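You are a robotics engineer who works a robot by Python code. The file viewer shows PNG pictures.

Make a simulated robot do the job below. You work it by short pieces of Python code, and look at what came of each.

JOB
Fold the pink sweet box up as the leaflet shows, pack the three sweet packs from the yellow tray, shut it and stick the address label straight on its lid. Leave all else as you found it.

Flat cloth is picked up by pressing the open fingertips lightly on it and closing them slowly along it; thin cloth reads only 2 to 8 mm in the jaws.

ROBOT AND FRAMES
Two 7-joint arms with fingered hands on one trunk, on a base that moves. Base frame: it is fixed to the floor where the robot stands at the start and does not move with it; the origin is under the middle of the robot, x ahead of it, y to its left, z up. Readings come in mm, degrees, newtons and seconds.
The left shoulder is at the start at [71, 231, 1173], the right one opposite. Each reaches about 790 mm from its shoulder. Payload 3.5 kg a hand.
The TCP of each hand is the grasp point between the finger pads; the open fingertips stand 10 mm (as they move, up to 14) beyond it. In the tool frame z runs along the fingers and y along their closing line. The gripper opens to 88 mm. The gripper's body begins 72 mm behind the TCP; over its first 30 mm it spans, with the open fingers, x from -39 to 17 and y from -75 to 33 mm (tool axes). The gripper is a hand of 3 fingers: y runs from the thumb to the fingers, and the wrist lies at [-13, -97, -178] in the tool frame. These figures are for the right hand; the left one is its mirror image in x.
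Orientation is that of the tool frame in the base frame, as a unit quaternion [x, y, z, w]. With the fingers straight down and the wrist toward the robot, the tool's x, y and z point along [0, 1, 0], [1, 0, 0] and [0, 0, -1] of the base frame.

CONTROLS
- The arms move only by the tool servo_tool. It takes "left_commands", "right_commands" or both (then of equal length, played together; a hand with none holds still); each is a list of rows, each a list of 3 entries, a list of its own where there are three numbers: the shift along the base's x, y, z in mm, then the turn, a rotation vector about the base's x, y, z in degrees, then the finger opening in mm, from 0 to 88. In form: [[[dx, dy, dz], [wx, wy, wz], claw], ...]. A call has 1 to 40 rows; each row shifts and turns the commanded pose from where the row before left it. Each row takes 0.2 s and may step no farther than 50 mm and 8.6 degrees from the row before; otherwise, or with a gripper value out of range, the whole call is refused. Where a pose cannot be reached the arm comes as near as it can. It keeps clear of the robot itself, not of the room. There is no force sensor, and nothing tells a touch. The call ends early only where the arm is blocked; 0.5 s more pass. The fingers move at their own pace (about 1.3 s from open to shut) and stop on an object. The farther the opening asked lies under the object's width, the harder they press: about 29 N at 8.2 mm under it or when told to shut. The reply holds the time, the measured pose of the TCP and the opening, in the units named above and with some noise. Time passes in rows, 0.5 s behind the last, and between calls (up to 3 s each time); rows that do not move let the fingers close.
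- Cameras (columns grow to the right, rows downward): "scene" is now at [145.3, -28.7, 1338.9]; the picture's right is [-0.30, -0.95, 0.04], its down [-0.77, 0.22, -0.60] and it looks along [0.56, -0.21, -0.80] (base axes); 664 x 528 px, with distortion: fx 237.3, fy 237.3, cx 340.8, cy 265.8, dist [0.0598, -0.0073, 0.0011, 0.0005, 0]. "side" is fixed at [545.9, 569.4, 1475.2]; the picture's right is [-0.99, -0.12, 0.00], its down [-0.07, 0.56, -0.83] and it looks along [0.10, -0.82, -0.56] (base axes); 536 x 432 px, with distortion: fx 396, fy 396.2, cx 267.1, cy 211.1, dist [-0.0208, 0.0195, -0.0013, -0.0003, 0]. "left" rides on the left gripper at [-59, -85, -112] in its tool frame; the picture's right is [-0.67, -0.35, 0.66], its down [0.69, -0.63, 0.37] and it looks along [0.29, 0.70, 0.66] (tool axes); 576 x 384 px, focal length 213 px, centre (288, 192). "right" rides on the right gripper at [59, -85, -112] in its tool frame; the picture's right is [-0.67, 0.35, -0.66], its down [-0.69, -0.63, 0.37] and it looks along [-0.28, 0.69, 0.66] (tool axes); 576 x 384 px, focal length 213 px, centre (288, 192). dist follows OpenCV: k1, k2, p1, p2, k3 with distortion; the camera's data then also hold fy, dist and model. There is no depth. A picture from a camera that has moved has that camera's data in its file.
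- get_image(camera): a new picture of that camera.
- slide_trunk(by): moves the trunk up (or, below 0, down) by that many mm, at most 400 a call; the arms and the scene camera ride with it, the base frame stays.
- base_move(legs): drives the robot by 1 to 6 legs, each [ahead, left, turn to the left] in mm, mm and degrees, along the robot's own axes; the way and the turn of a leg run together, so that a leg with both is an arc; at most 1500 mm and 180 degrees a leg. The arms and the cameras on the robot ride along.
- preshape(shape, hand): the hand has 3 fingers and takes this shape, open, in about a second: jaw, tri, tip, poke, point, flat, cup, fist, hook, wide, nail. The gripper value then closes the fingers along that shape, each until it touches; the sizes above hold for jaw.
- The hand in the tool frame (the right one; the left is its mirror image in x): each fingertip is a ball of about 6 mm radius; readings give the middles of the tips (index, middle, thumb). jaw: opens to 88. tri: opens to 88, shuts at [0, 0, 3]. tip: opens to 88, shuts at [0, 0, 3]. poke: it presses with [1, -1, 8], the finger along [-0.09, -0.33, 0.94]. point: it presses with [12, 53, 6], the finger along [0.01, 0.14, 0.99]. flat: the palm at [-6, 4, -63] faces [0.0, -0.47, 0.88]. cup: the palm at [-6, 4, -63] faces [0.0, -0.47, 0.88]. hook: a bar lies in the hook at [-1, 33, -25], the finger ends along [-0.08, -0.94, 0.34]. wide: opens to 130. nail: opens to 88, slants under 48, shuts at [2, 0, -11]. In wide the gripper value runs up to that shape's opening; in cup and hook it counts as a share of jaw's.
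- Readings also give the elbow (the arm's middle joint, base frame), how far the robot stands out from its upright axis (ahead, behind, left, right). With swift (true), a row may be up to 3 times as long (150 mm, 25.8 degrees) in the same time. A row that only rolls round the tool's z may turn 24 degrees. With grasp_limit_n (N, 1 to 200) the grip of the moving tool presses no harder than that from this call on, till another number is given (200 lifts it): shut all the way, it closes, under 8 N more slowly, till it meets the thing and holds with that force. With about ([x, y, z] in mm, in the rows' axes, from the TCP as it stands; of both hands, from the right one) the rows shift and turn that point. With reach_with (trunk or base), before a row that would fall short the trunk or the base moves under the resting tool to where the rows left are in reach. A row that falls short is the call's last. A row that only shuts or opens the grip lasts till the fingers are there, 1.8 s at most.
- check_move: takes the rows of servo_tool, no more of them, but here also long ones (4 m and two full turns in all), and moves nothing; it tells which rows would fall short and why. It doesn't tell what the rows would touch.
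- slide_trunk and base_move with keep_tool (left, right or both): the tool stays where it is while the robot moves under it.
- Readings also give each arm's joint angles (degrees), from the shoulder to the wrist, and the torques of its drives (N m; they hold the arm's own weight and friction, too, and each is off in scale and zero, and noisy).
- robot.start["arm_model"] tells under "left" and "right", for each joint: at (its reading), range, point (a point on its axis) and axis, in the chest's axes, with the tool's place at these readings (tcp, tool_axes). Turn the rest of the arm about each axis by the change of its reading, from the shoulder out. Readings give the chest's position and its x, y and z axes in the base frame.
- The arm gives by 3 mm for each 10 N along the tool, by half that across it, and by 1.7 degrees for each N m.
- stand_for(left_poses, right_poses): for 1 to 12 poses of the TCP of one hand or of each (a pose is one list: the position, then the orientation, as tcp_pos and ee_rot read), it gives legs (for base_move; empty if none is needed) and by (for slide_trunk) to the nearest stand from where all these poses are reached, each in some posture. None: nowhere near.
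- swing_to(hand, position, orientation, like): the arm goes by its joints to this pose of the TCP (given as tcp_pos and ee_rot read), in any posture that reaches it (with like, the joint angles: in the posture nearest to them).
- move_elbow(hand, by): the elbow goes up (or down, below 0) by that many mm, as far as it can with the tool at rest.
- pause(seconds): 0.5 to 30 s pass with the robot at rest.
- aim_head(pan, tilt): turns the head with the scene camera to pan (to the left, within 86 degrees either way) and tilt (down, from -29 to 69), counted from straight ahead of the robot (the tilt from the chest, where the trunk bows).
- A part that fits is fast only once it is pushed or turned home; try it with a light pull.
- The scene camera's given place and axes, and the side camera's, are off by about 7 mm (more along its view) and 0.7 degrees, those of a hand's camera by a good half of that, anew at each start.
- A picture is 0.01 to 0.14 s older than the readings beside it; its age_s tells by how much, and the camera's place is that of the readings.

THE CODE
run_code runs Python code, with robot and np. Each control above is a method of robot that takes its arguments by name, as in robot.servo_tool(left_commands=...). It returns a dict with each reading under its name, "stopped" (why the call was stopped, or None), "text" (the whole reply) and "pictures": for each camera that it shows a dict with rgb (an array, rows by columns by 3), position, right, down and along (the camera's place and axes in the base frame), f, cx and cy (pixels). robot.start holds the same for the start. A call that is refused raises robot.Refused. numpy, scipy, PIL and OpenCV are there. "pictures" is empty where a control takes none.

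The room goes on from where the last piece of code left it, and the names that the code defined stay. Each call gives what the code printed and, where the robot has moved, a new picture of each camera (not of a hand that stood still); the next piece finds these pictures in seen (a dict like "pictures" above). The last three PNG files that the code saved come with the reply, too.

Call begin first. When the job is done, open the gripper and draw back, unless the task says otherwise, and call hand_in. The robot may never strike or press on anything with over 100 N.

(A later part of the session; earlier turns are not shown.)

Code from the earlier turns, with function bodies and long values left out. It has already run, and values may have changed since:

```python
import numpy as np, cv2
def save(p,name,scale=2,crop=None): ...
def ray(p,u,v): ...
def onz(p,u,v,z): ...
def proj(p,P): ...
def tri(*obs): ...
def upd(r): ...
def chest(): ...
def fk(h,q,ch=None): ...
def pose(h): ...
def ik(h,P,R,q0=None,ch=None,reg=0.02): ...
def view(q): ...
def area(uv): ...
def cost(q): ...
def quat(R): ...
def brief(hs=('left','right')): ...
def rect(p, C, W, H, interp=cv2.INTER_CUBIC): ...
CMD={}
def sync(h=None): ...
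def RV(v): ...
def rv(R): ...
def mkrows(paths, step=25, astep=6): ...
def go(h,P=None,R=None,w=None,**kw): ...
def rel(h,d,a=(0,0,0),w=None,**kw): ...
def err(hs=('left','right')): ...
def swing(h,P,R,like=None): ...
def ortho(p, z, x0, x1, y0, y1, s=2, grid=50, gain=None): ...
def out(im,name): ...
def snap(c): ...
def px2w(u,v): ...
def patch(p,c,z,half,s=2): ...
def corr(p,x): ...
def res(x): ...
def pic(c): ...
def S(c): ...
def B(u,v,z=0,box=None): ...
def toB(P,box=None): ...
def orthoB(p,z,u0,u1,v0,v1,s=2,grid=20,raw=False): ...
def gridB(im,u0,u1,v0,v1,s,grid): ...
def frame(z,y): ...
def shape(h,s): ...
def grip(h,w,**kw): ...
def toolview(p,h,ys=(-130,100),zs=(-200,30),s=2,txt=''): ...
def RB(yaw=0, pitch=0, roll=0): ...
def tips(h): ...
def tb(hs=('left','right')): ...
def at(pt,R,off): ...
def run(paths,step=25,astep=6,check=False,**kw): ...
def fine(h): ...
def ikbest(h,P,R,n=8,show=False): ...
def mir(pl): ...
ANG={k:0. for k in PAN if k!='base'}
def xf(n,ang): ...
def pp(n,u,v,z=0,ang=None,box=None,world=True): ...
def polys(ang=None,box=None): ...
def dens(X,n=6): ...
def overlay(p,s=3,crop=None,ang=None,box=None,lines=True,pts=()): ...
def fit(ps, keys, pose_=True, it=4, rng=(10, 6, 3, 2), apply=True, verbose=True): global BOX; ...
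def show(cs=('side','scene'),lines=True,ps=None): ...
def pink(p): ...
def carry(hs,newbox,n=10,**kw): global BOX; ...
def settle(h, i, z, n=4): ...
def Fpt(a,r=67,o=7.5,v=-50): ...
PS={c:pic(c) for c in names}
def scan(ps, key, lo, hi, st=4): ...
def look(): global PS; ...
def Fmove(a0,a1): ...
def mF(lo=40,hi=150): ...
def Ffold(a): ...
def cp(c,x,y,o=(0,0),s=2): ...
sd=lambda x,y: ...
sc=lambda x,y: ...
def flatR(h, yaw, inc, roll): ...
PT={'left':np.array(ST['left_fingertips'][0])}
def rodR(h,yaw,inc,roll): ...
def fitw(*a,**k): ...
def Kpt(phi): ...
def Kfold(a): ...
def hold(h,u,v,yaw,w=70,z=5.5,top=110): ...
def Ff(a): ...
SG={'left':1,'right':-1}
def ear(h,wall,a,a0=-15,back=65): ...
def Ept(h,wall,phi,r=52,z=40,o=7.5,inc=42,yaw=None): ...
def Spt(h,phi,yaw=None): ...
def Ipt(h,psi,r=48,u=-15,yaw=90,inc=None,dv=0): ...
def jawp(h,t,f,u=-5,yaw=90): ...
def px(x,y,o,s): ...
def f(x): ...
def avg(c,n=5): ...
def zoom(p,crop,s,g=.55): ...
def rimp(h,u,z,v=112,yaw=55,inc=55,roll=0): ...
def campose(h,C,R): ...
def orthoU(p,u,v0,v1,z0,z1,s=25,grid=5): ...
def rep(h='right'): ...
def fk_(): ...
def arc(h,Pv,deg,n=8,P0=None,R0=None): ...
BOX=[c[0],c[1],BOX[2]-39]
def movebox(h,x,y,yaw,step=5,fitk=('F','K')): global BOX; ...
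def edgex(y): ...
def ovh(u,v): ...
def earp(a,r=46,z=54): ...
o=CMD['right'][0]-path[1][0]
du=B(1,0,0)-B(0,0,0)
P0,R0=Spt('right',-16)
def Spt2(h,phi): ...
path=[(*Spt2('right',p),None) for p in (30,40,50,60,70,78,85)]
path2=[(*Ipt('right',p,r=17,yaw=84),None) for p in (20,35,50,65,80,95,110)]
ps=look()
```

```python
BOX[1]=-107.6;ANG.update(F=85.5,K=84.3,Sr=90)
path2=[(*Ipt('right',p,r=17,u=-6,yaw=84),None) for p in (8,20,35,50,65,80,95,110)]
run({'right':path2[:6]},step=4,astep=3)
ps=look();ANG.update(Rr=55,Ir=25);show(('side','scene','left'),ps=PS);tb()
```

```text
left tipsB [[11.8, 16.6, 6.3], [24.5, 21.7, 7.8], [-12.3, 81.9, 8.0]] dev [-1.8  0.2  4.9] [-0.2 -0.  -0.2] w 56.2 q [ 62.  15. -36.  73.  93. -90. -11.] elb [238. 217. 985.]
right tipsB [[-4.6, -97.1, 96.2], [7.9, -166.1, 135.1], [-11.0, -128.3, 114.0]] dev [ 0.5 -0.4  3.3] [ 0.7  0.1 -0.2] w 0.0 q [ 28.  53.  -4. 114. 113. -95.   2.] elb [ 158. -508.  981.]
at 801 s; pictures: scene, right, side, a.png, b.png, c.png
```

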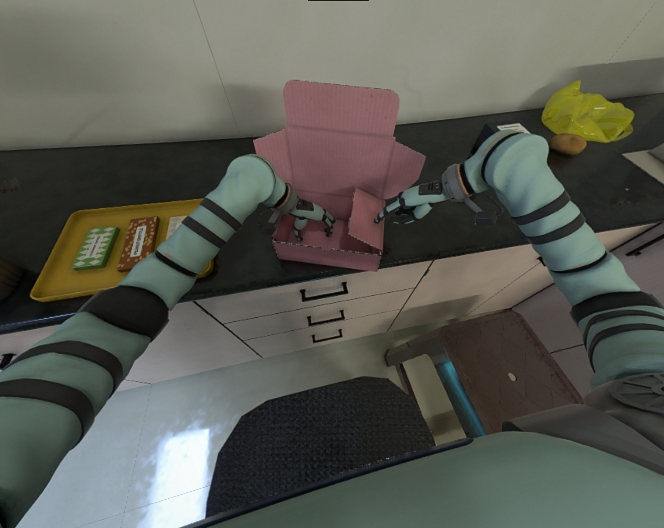

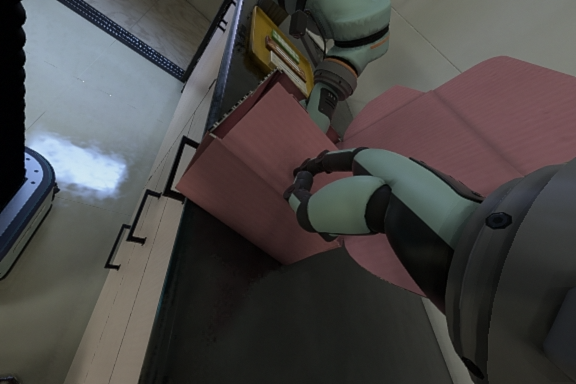

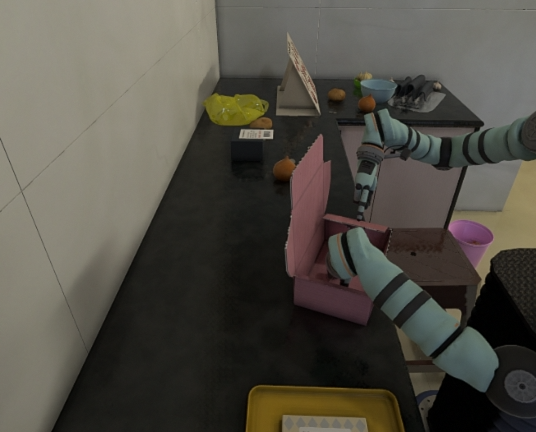

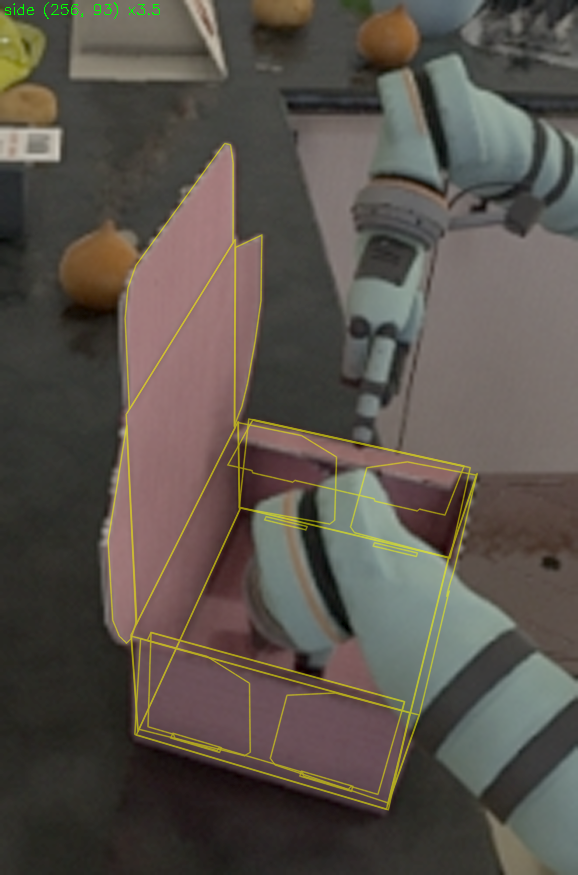

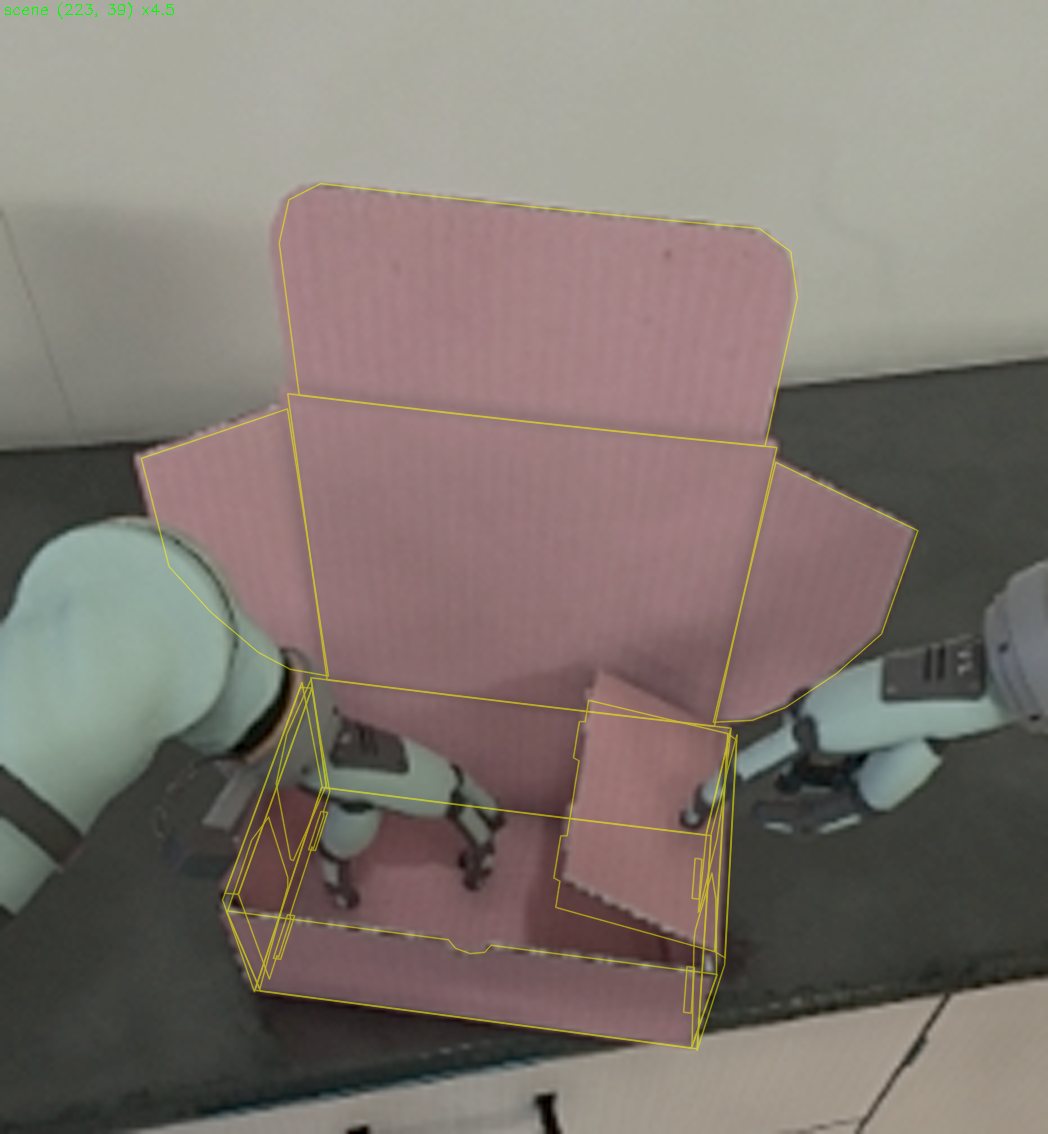

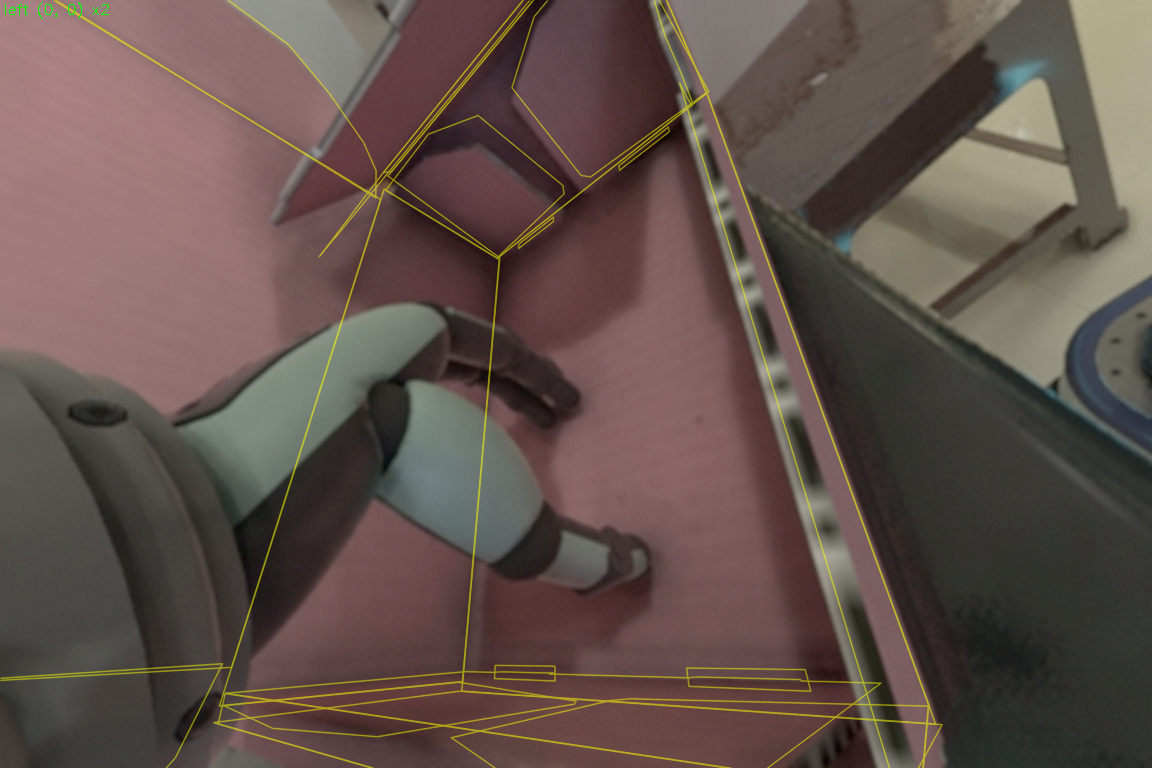

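```python
pl_=avg('left')
out(zoom(pl_,(130,0,360,150),6),'a.png')
for a in (92,105,120): print(a,[(proj(pl_,pp('ker',*q,ang={'ker':a}))[0]*2).round() for q in [(134,-184.5,-1),(80,-184.5,-1),(147,-160,-1)]])
for a in (92,105): print(a,[(proj(pl_,pp('fer',*q,ang={'fer':a}))[0]*2).round() for q in [(-134,-184.5,-1),(-81,-184.5,-1),(-147,-160,-1)]])
out(zoom(avg('side'),(300,190,400,260),12),'b.png');out(zoom(avg('right'),(160,60,360,280),5),'c.png')
```

```text
92 [array([477., 115.]), array([562., 185.]), array([427., 133.])]
105 [array([471., 137.]), array([559., 206.]), array([423., 147.])]
120 [array([460., 169.]), array([551., 235.]), array([415., 167.])]
92 [array([511.,  86.]), array([580., 173.]), array([533.,  15.])]
105 [array([513., 100.]), array([585., 189.]), array([536.,  23.])]
at 801 s; pictures: a.png, b.png, c.png
```

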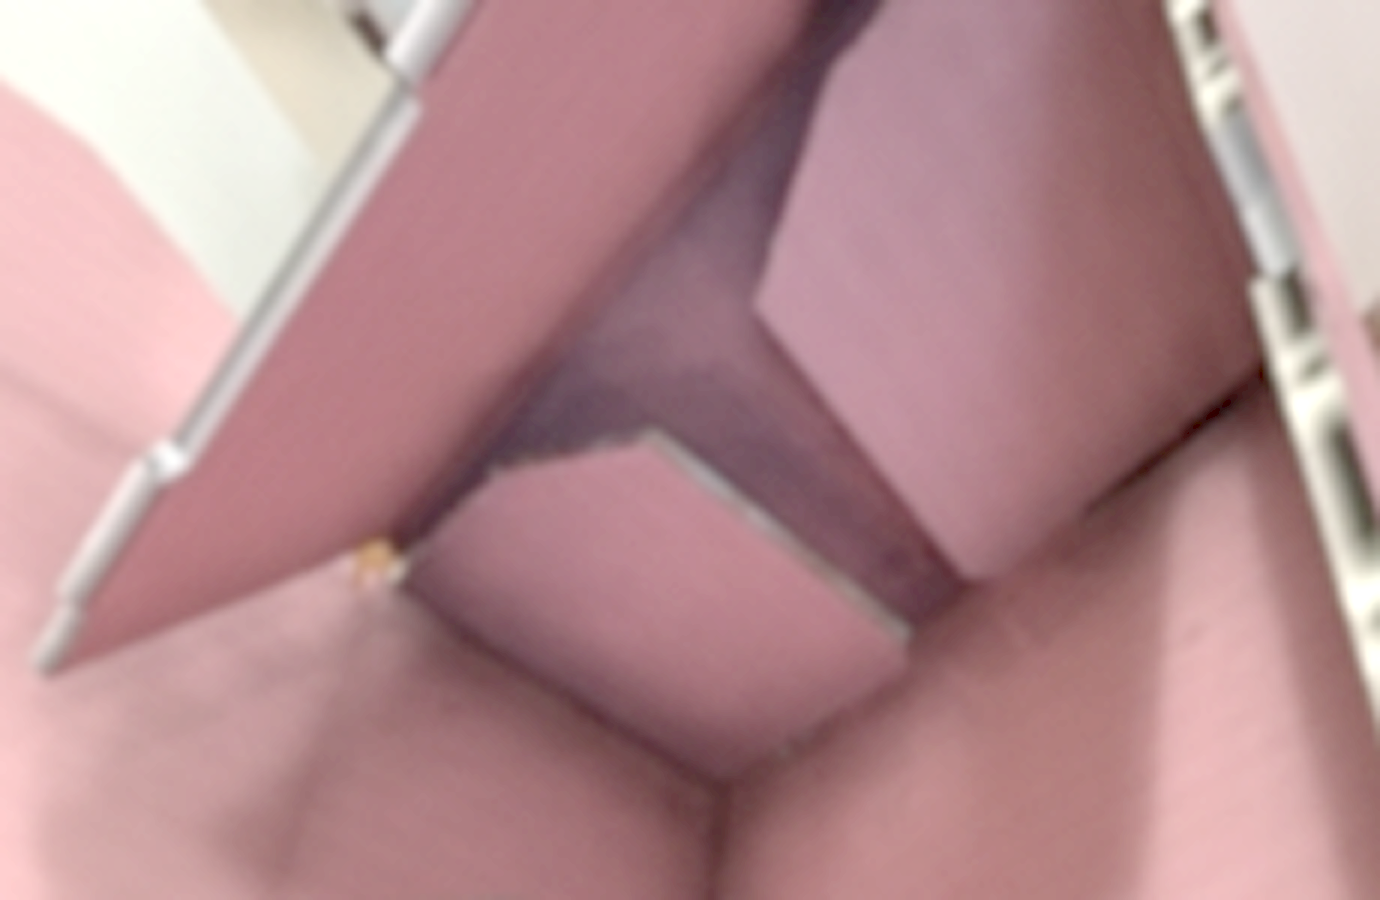

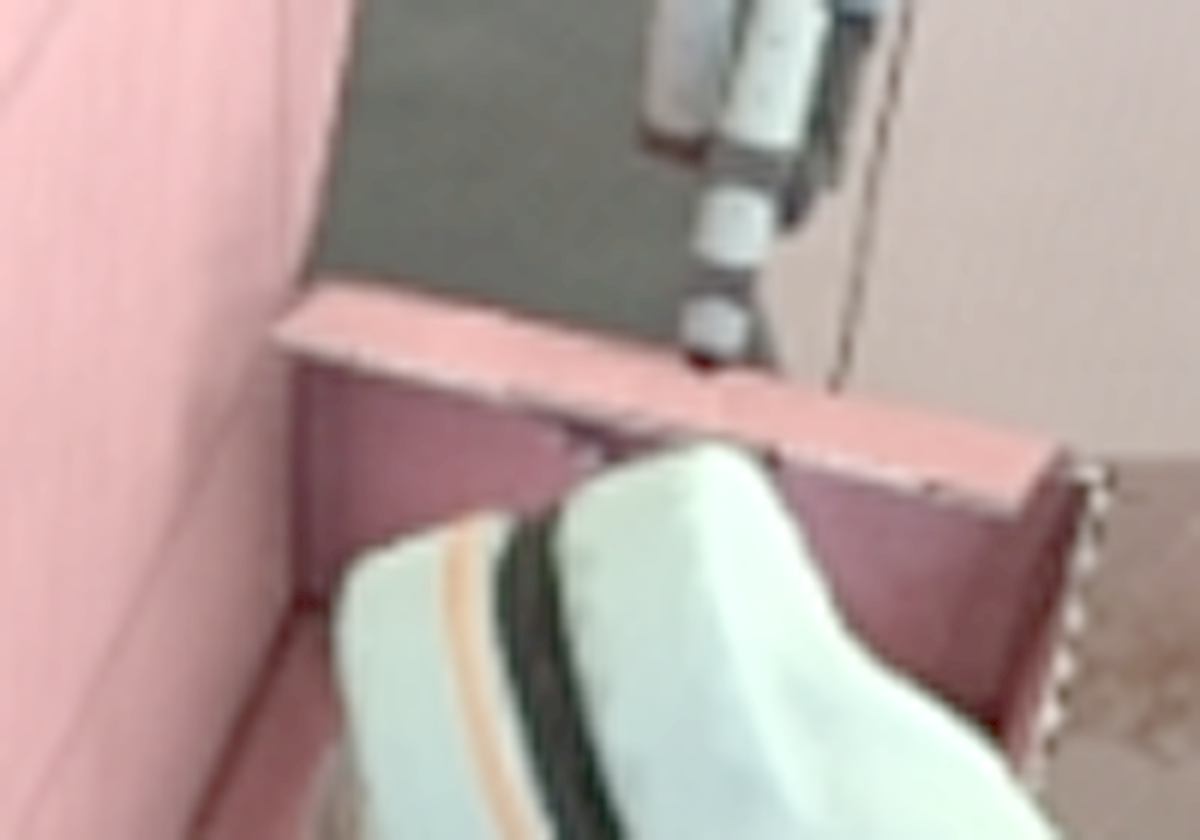

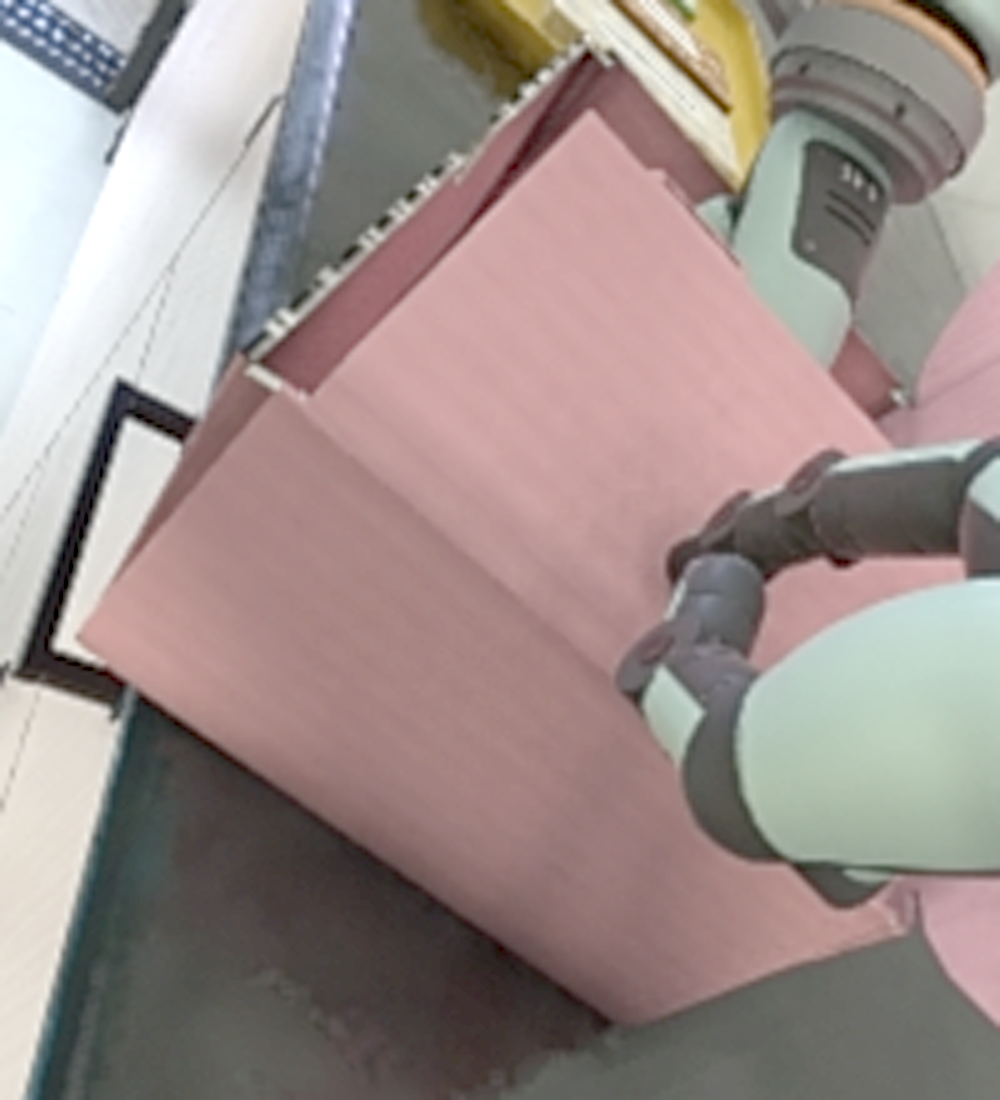

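```python
run({'right':[(*Ipt('right',70,r=19,u=-6,yaw=84,dv=6),None),(*Ipt('right',80,r=21,u=-6,yaw=84,dv=5),None)]},step=3,astep=3)
a=avg('left');tb(('right',))
run({'right':[(*Ipt('right',p,r=r,u=-6,yaw=84,dv=dv),None) for p,r,dv in ((92,22,3),(104,24,2))]},step=3,astep=3)
b=avg('left');tb(('right',))
out(zoom(a,(130,0,360,150),5),'a.png');out(zoom(b,(130,0,360,150),5),'b.png');ps=look();ANG.update(Rr=65,Ir=35);out(overlay(PS['scene'],4.5),'c.png')
```

```text
right tipsB [[-5.3, -98.4, 96.3], [7.3, -165.7, 135.9], [-11.4, -128.0, 114.5]] dev [0.1 0.7 3.3] [ 0.3  0.1 -0.3] w 0.0 q [ 28.  53.  -4. 114. 113. -95.   2.] elb [ 159. -509.  986.]
right tipsB [[-3.6, -91.8, 82.6], [9.6, -144.7, 138.5], [-9.8, -113.1, 109.3]] dev [1.3 0.6 1.9] [ 0.3 -0.2 -0.2] w 80.7 q [  41.   57.  -17.  113.  113. -104.   15.] elb [ 201. -504. 1021.]
at 804 s; pictures: scene, right, side, a.png, b.png, c.png
```

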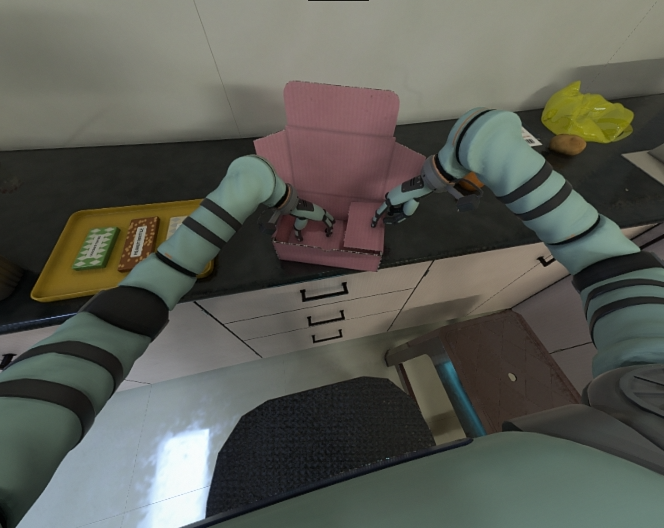

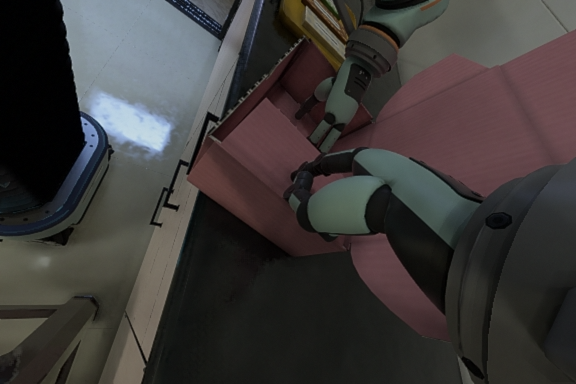

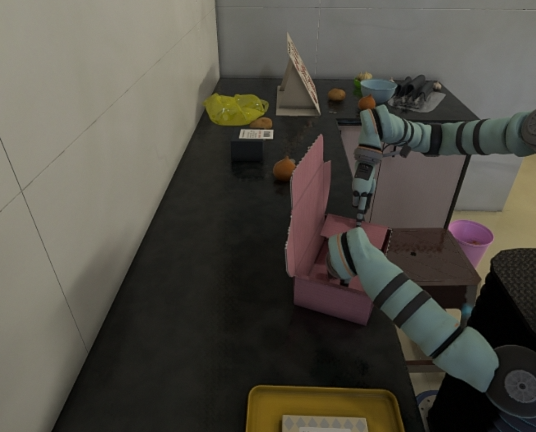

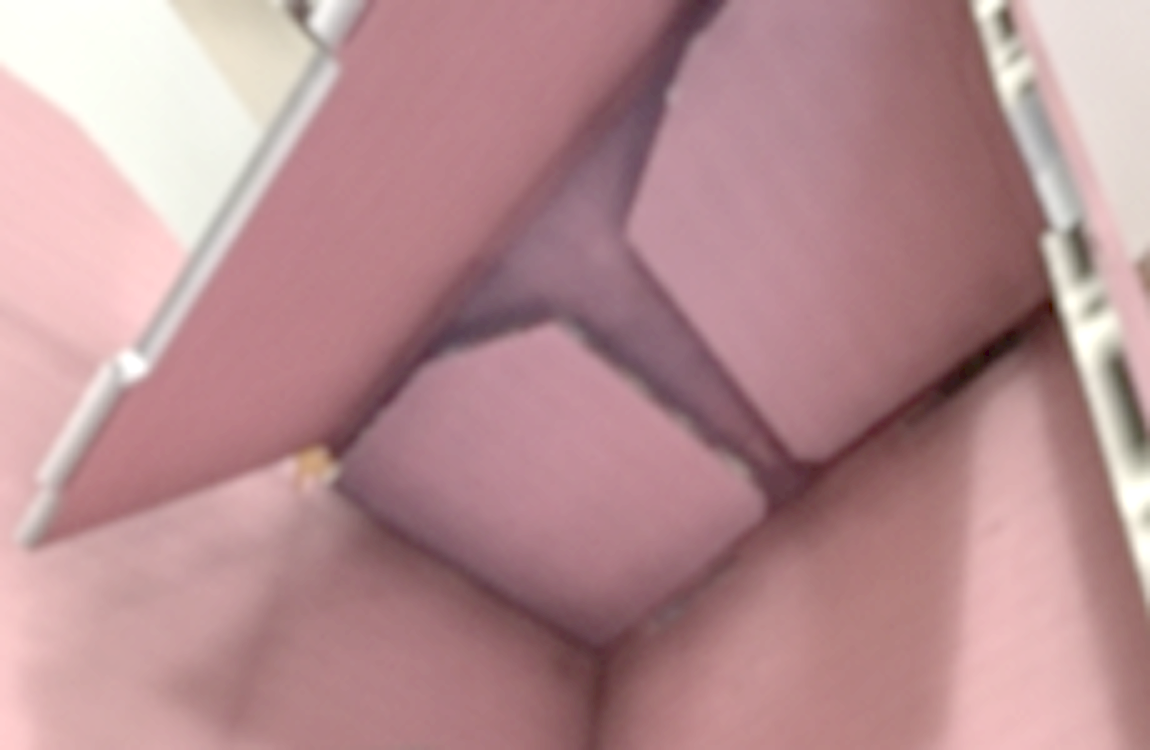

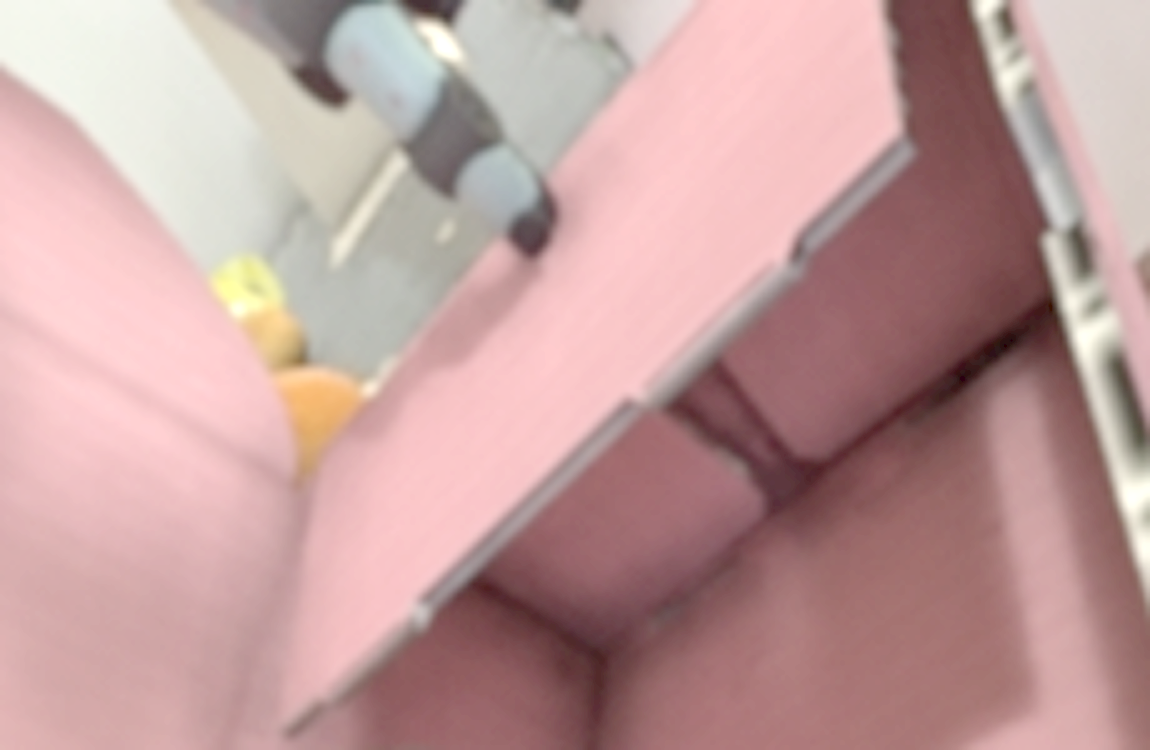

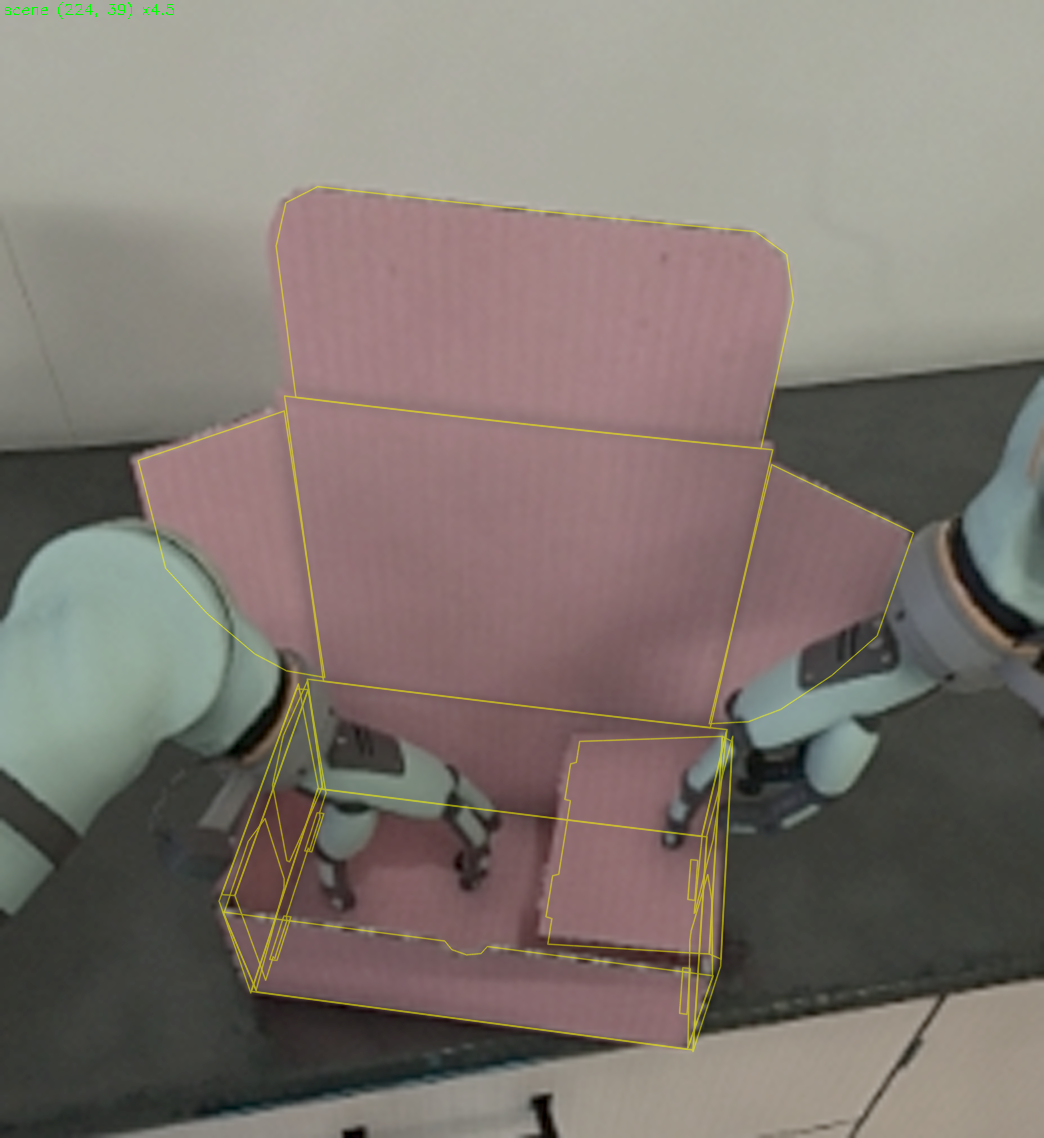

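```python
BOX[1]=-106.0
run({'right':[(*Ipt('right',p,r=r,u=-6,yaw=84,dv=dv),None) for p,r,dv in ((115,27,2),(126,31,1),(138,35,1))]},step=3,astep=3)
a=avg('left');tb(('right',));ps=look();ANG.update(Rr=72,Ir=62);fitw(ps,['F','K'],pose_=True,apply=False);out(overlay(PS['scene'],4.5),'b.png');out(overlay(a,2),'a.png');out(zoom(avg('right'),(160,60,360,280),5),'c.png')
```

```text
right tipsB [[-5.7, -81.6, 61.1], [10.4, -121.6, 128.0], [-10.0, -98.6, 92.2]] dev [0.1 1.9 2.8] [ 0.   0.2 -0.4] w 0.0 q [  55.   56.  -34.  108.  115. -114.   27.] elb [ 245. -478. 1055.]
fit [ 449.6 -106.8  -15.5] {'F': np.float64(88.7), 'K': np.float64(84.0)} n 769 med 0.54
at 806 s; pictures: scene, right, side, b.png, a.png, c.png
```

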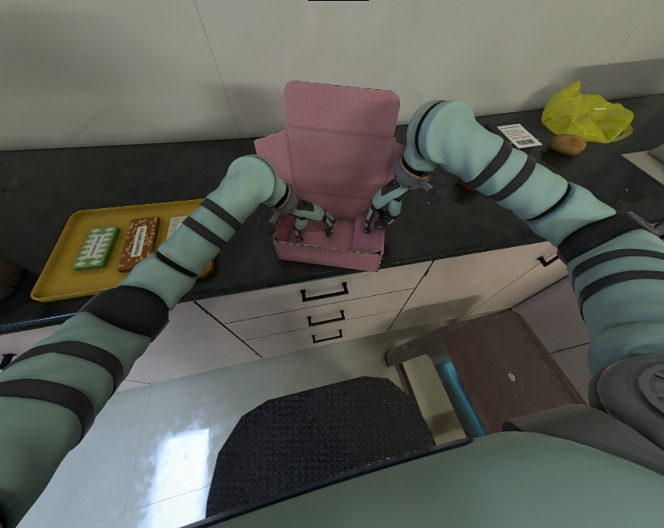

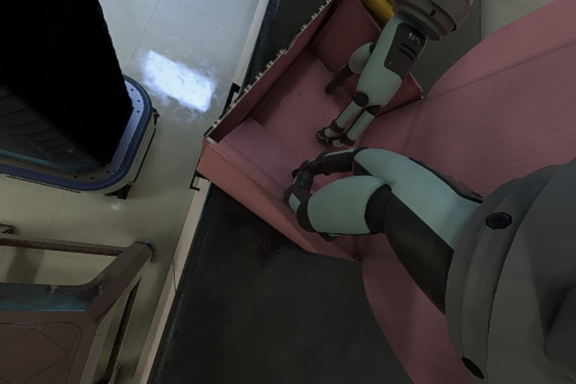

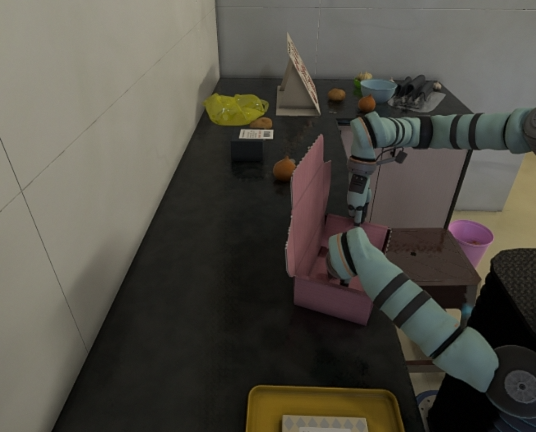

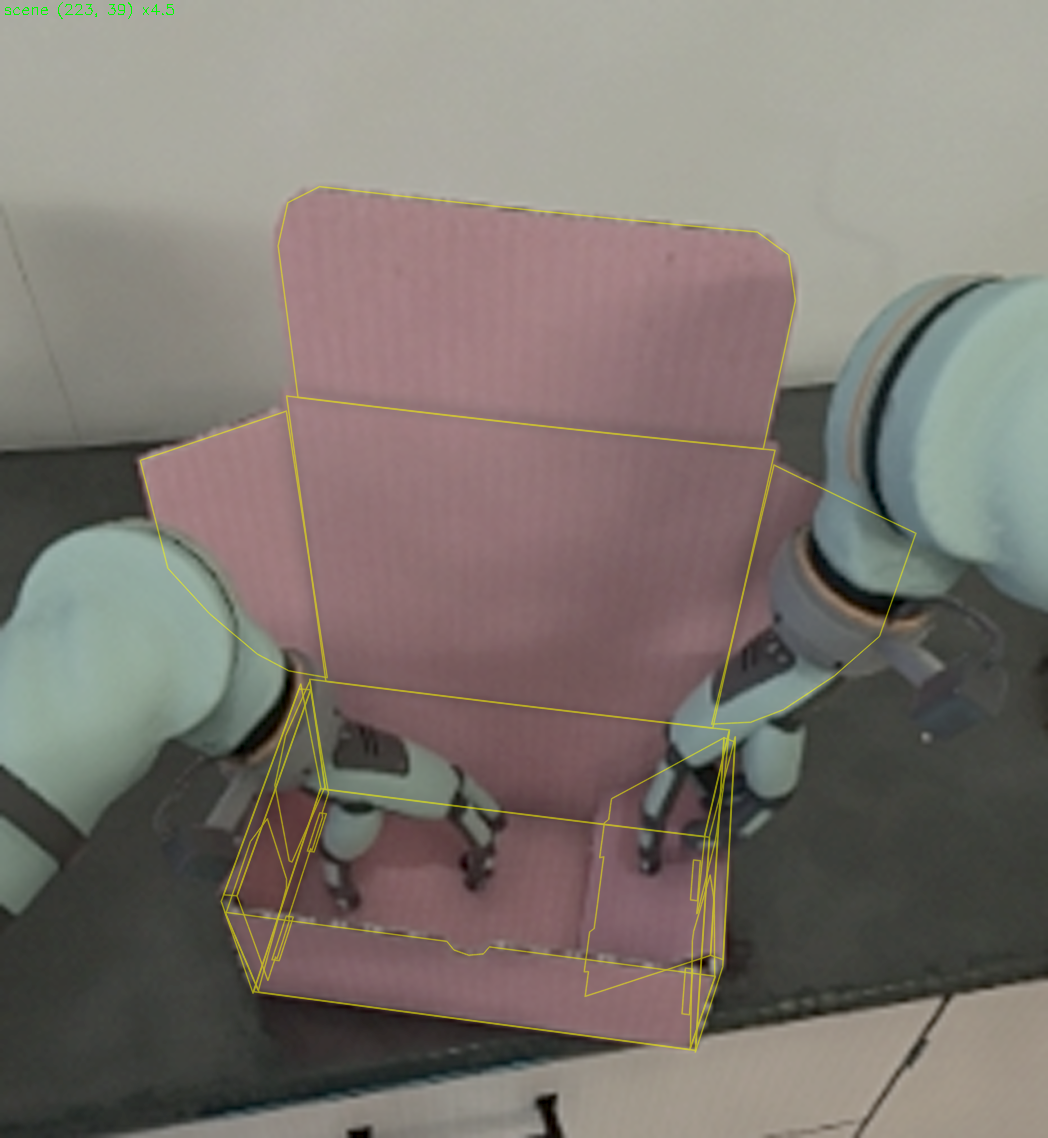

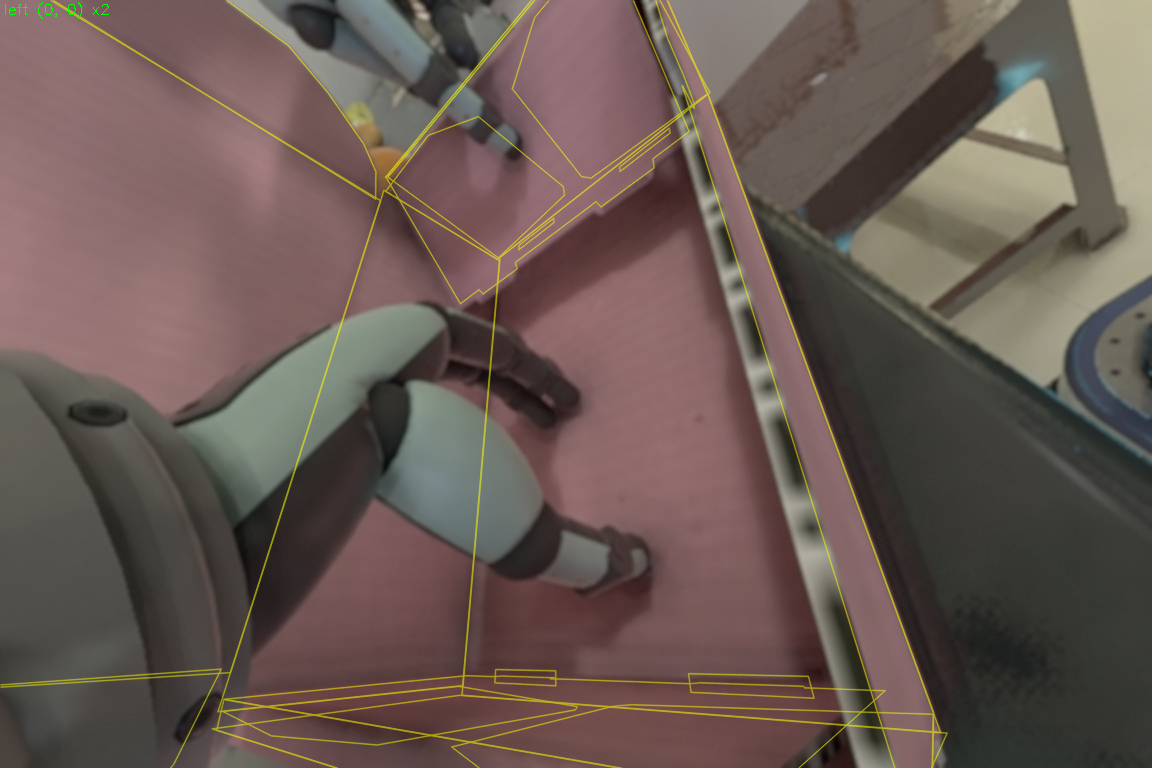

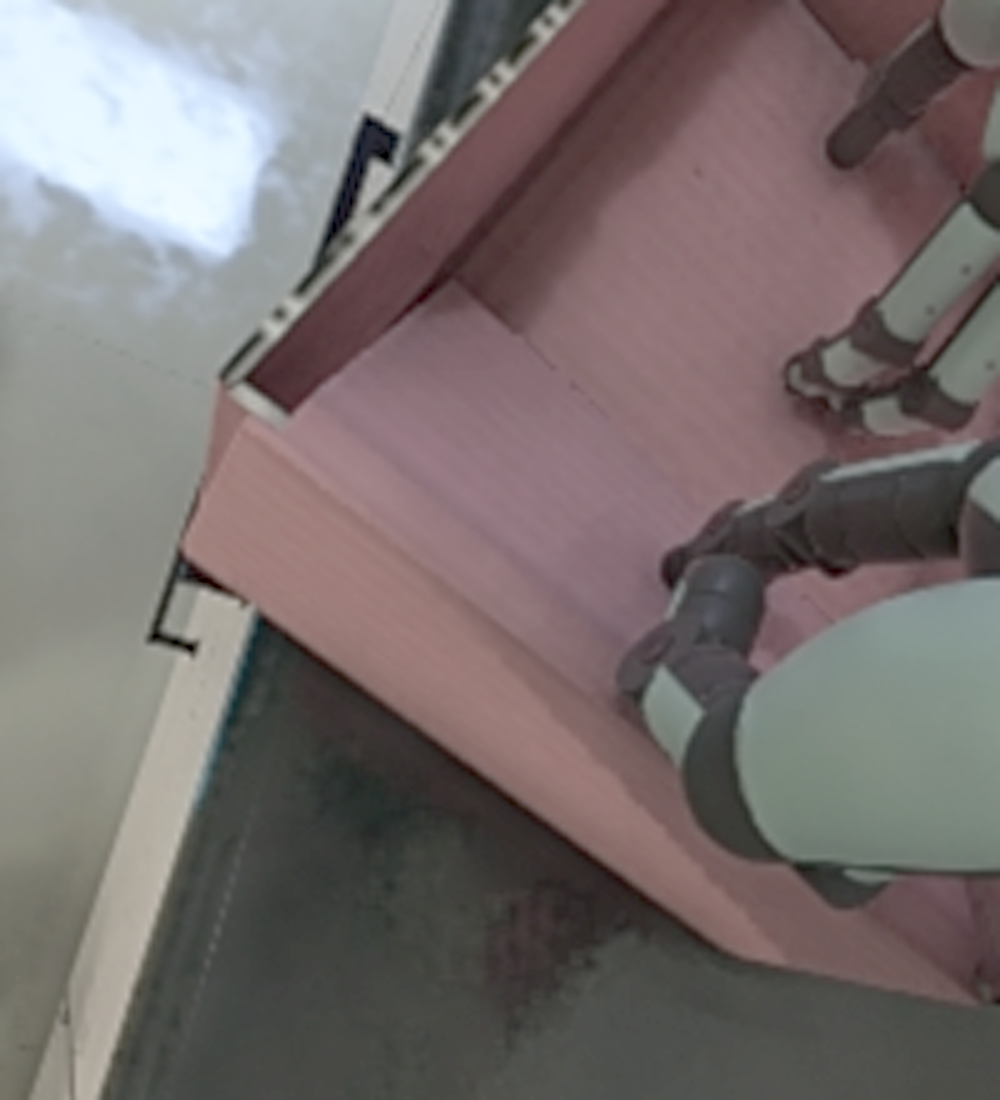

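```python
import inspect
print(BOX, ANG)
brief()
```

```text
[np.float64(450.5333581760328), -106.0, np.float64(-15.310428293766542)] {'F': 85.5, 'K': 84.30000000000001, 'L': 1.0, 'T': 0.0, 'fel': 89.0, 'kel': 88.0, 'Sl': 90.0, 'Rl': 85.0, 'Il': 95.0, 'Wl': 10.54157013560527, 'fer': 93.0, 'ker': 92.0, 'Sr': 90.0, 'Rr': 72.0, 'Ir': 62.0, 'Wr': 0.0}
left [465.1 -60.  862.4] [0.997, 0.083, 0.0, 0.002] w 56.2 q [61.5, 14.8, -36.1, 73.2, 92.7, -90.3, -10.7] elb [238.5, 217.0, 985.2]
right [ 416.3 -234.5  932.9] [0.185, 0.964, -0.186, -0.037] w 0.0 q [54.7, 56.2, -33.6, 107.9, 115.4, -113.7, 26.8] elb [244.9, -477.7, 1054.6]
t 806.4 stopped None chest [-48.2, -57.7, 1145.9] [0.9859, 0.0848, -0.1443] base [-61.1, -54.0, 5.2]
at 806 s; pictures: none, as the robot has not moved
```

```python
h='right'
path=[(*Ipt(h,psi,r=38,u=-6,yaw=84,dv=1),None) for psi in (125,112,100,88,75)]
run({h:path},step=10)
R=CMD[h][1]
run({h:[(*at(B(-15,-105,135),R,PT[h]),None),(*at(B(-15,-150,165),R,PT[h]),None)]},step=15)
tb()
ps=look();fitw(ps,['Sr','Rr','Ir'],pose_=False,apply=False)
show(ps=PS)
```

```text
left tipsB [[11.6, 14.5, 7.4], [25.0, 20.2, 7.8], [-12.5, 79.9, 8.4]] dev [-1.7  0.2  4.9] [-0.2 -0.  -0.2] w 56.5 q [ 62.  15. -36.  73.  93. -90. -11.] elb [238. 217. 985.]
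right tipsB [[-16.1, -150.5, 164.7], [-2.6, -217.4, 202.3], [-21.3, -178.8, 182.5]] dev [-0.6  1.5 -0.1] [ 0.   0.1 -0.2] w 0.2 q [ 25.  63.   8. 116. 128. -97.   2.] elb [ 134. -544. 1022.]
fit [ 450.5 -106.   -15.3] {'Sr': np.float64(89.3), 'Rr': np.float64(113.4), 'Ir': np.float64(198.5)} n 708 med 0.72
at 811 s; pictures: scene, right, side, a.png, b.png
```

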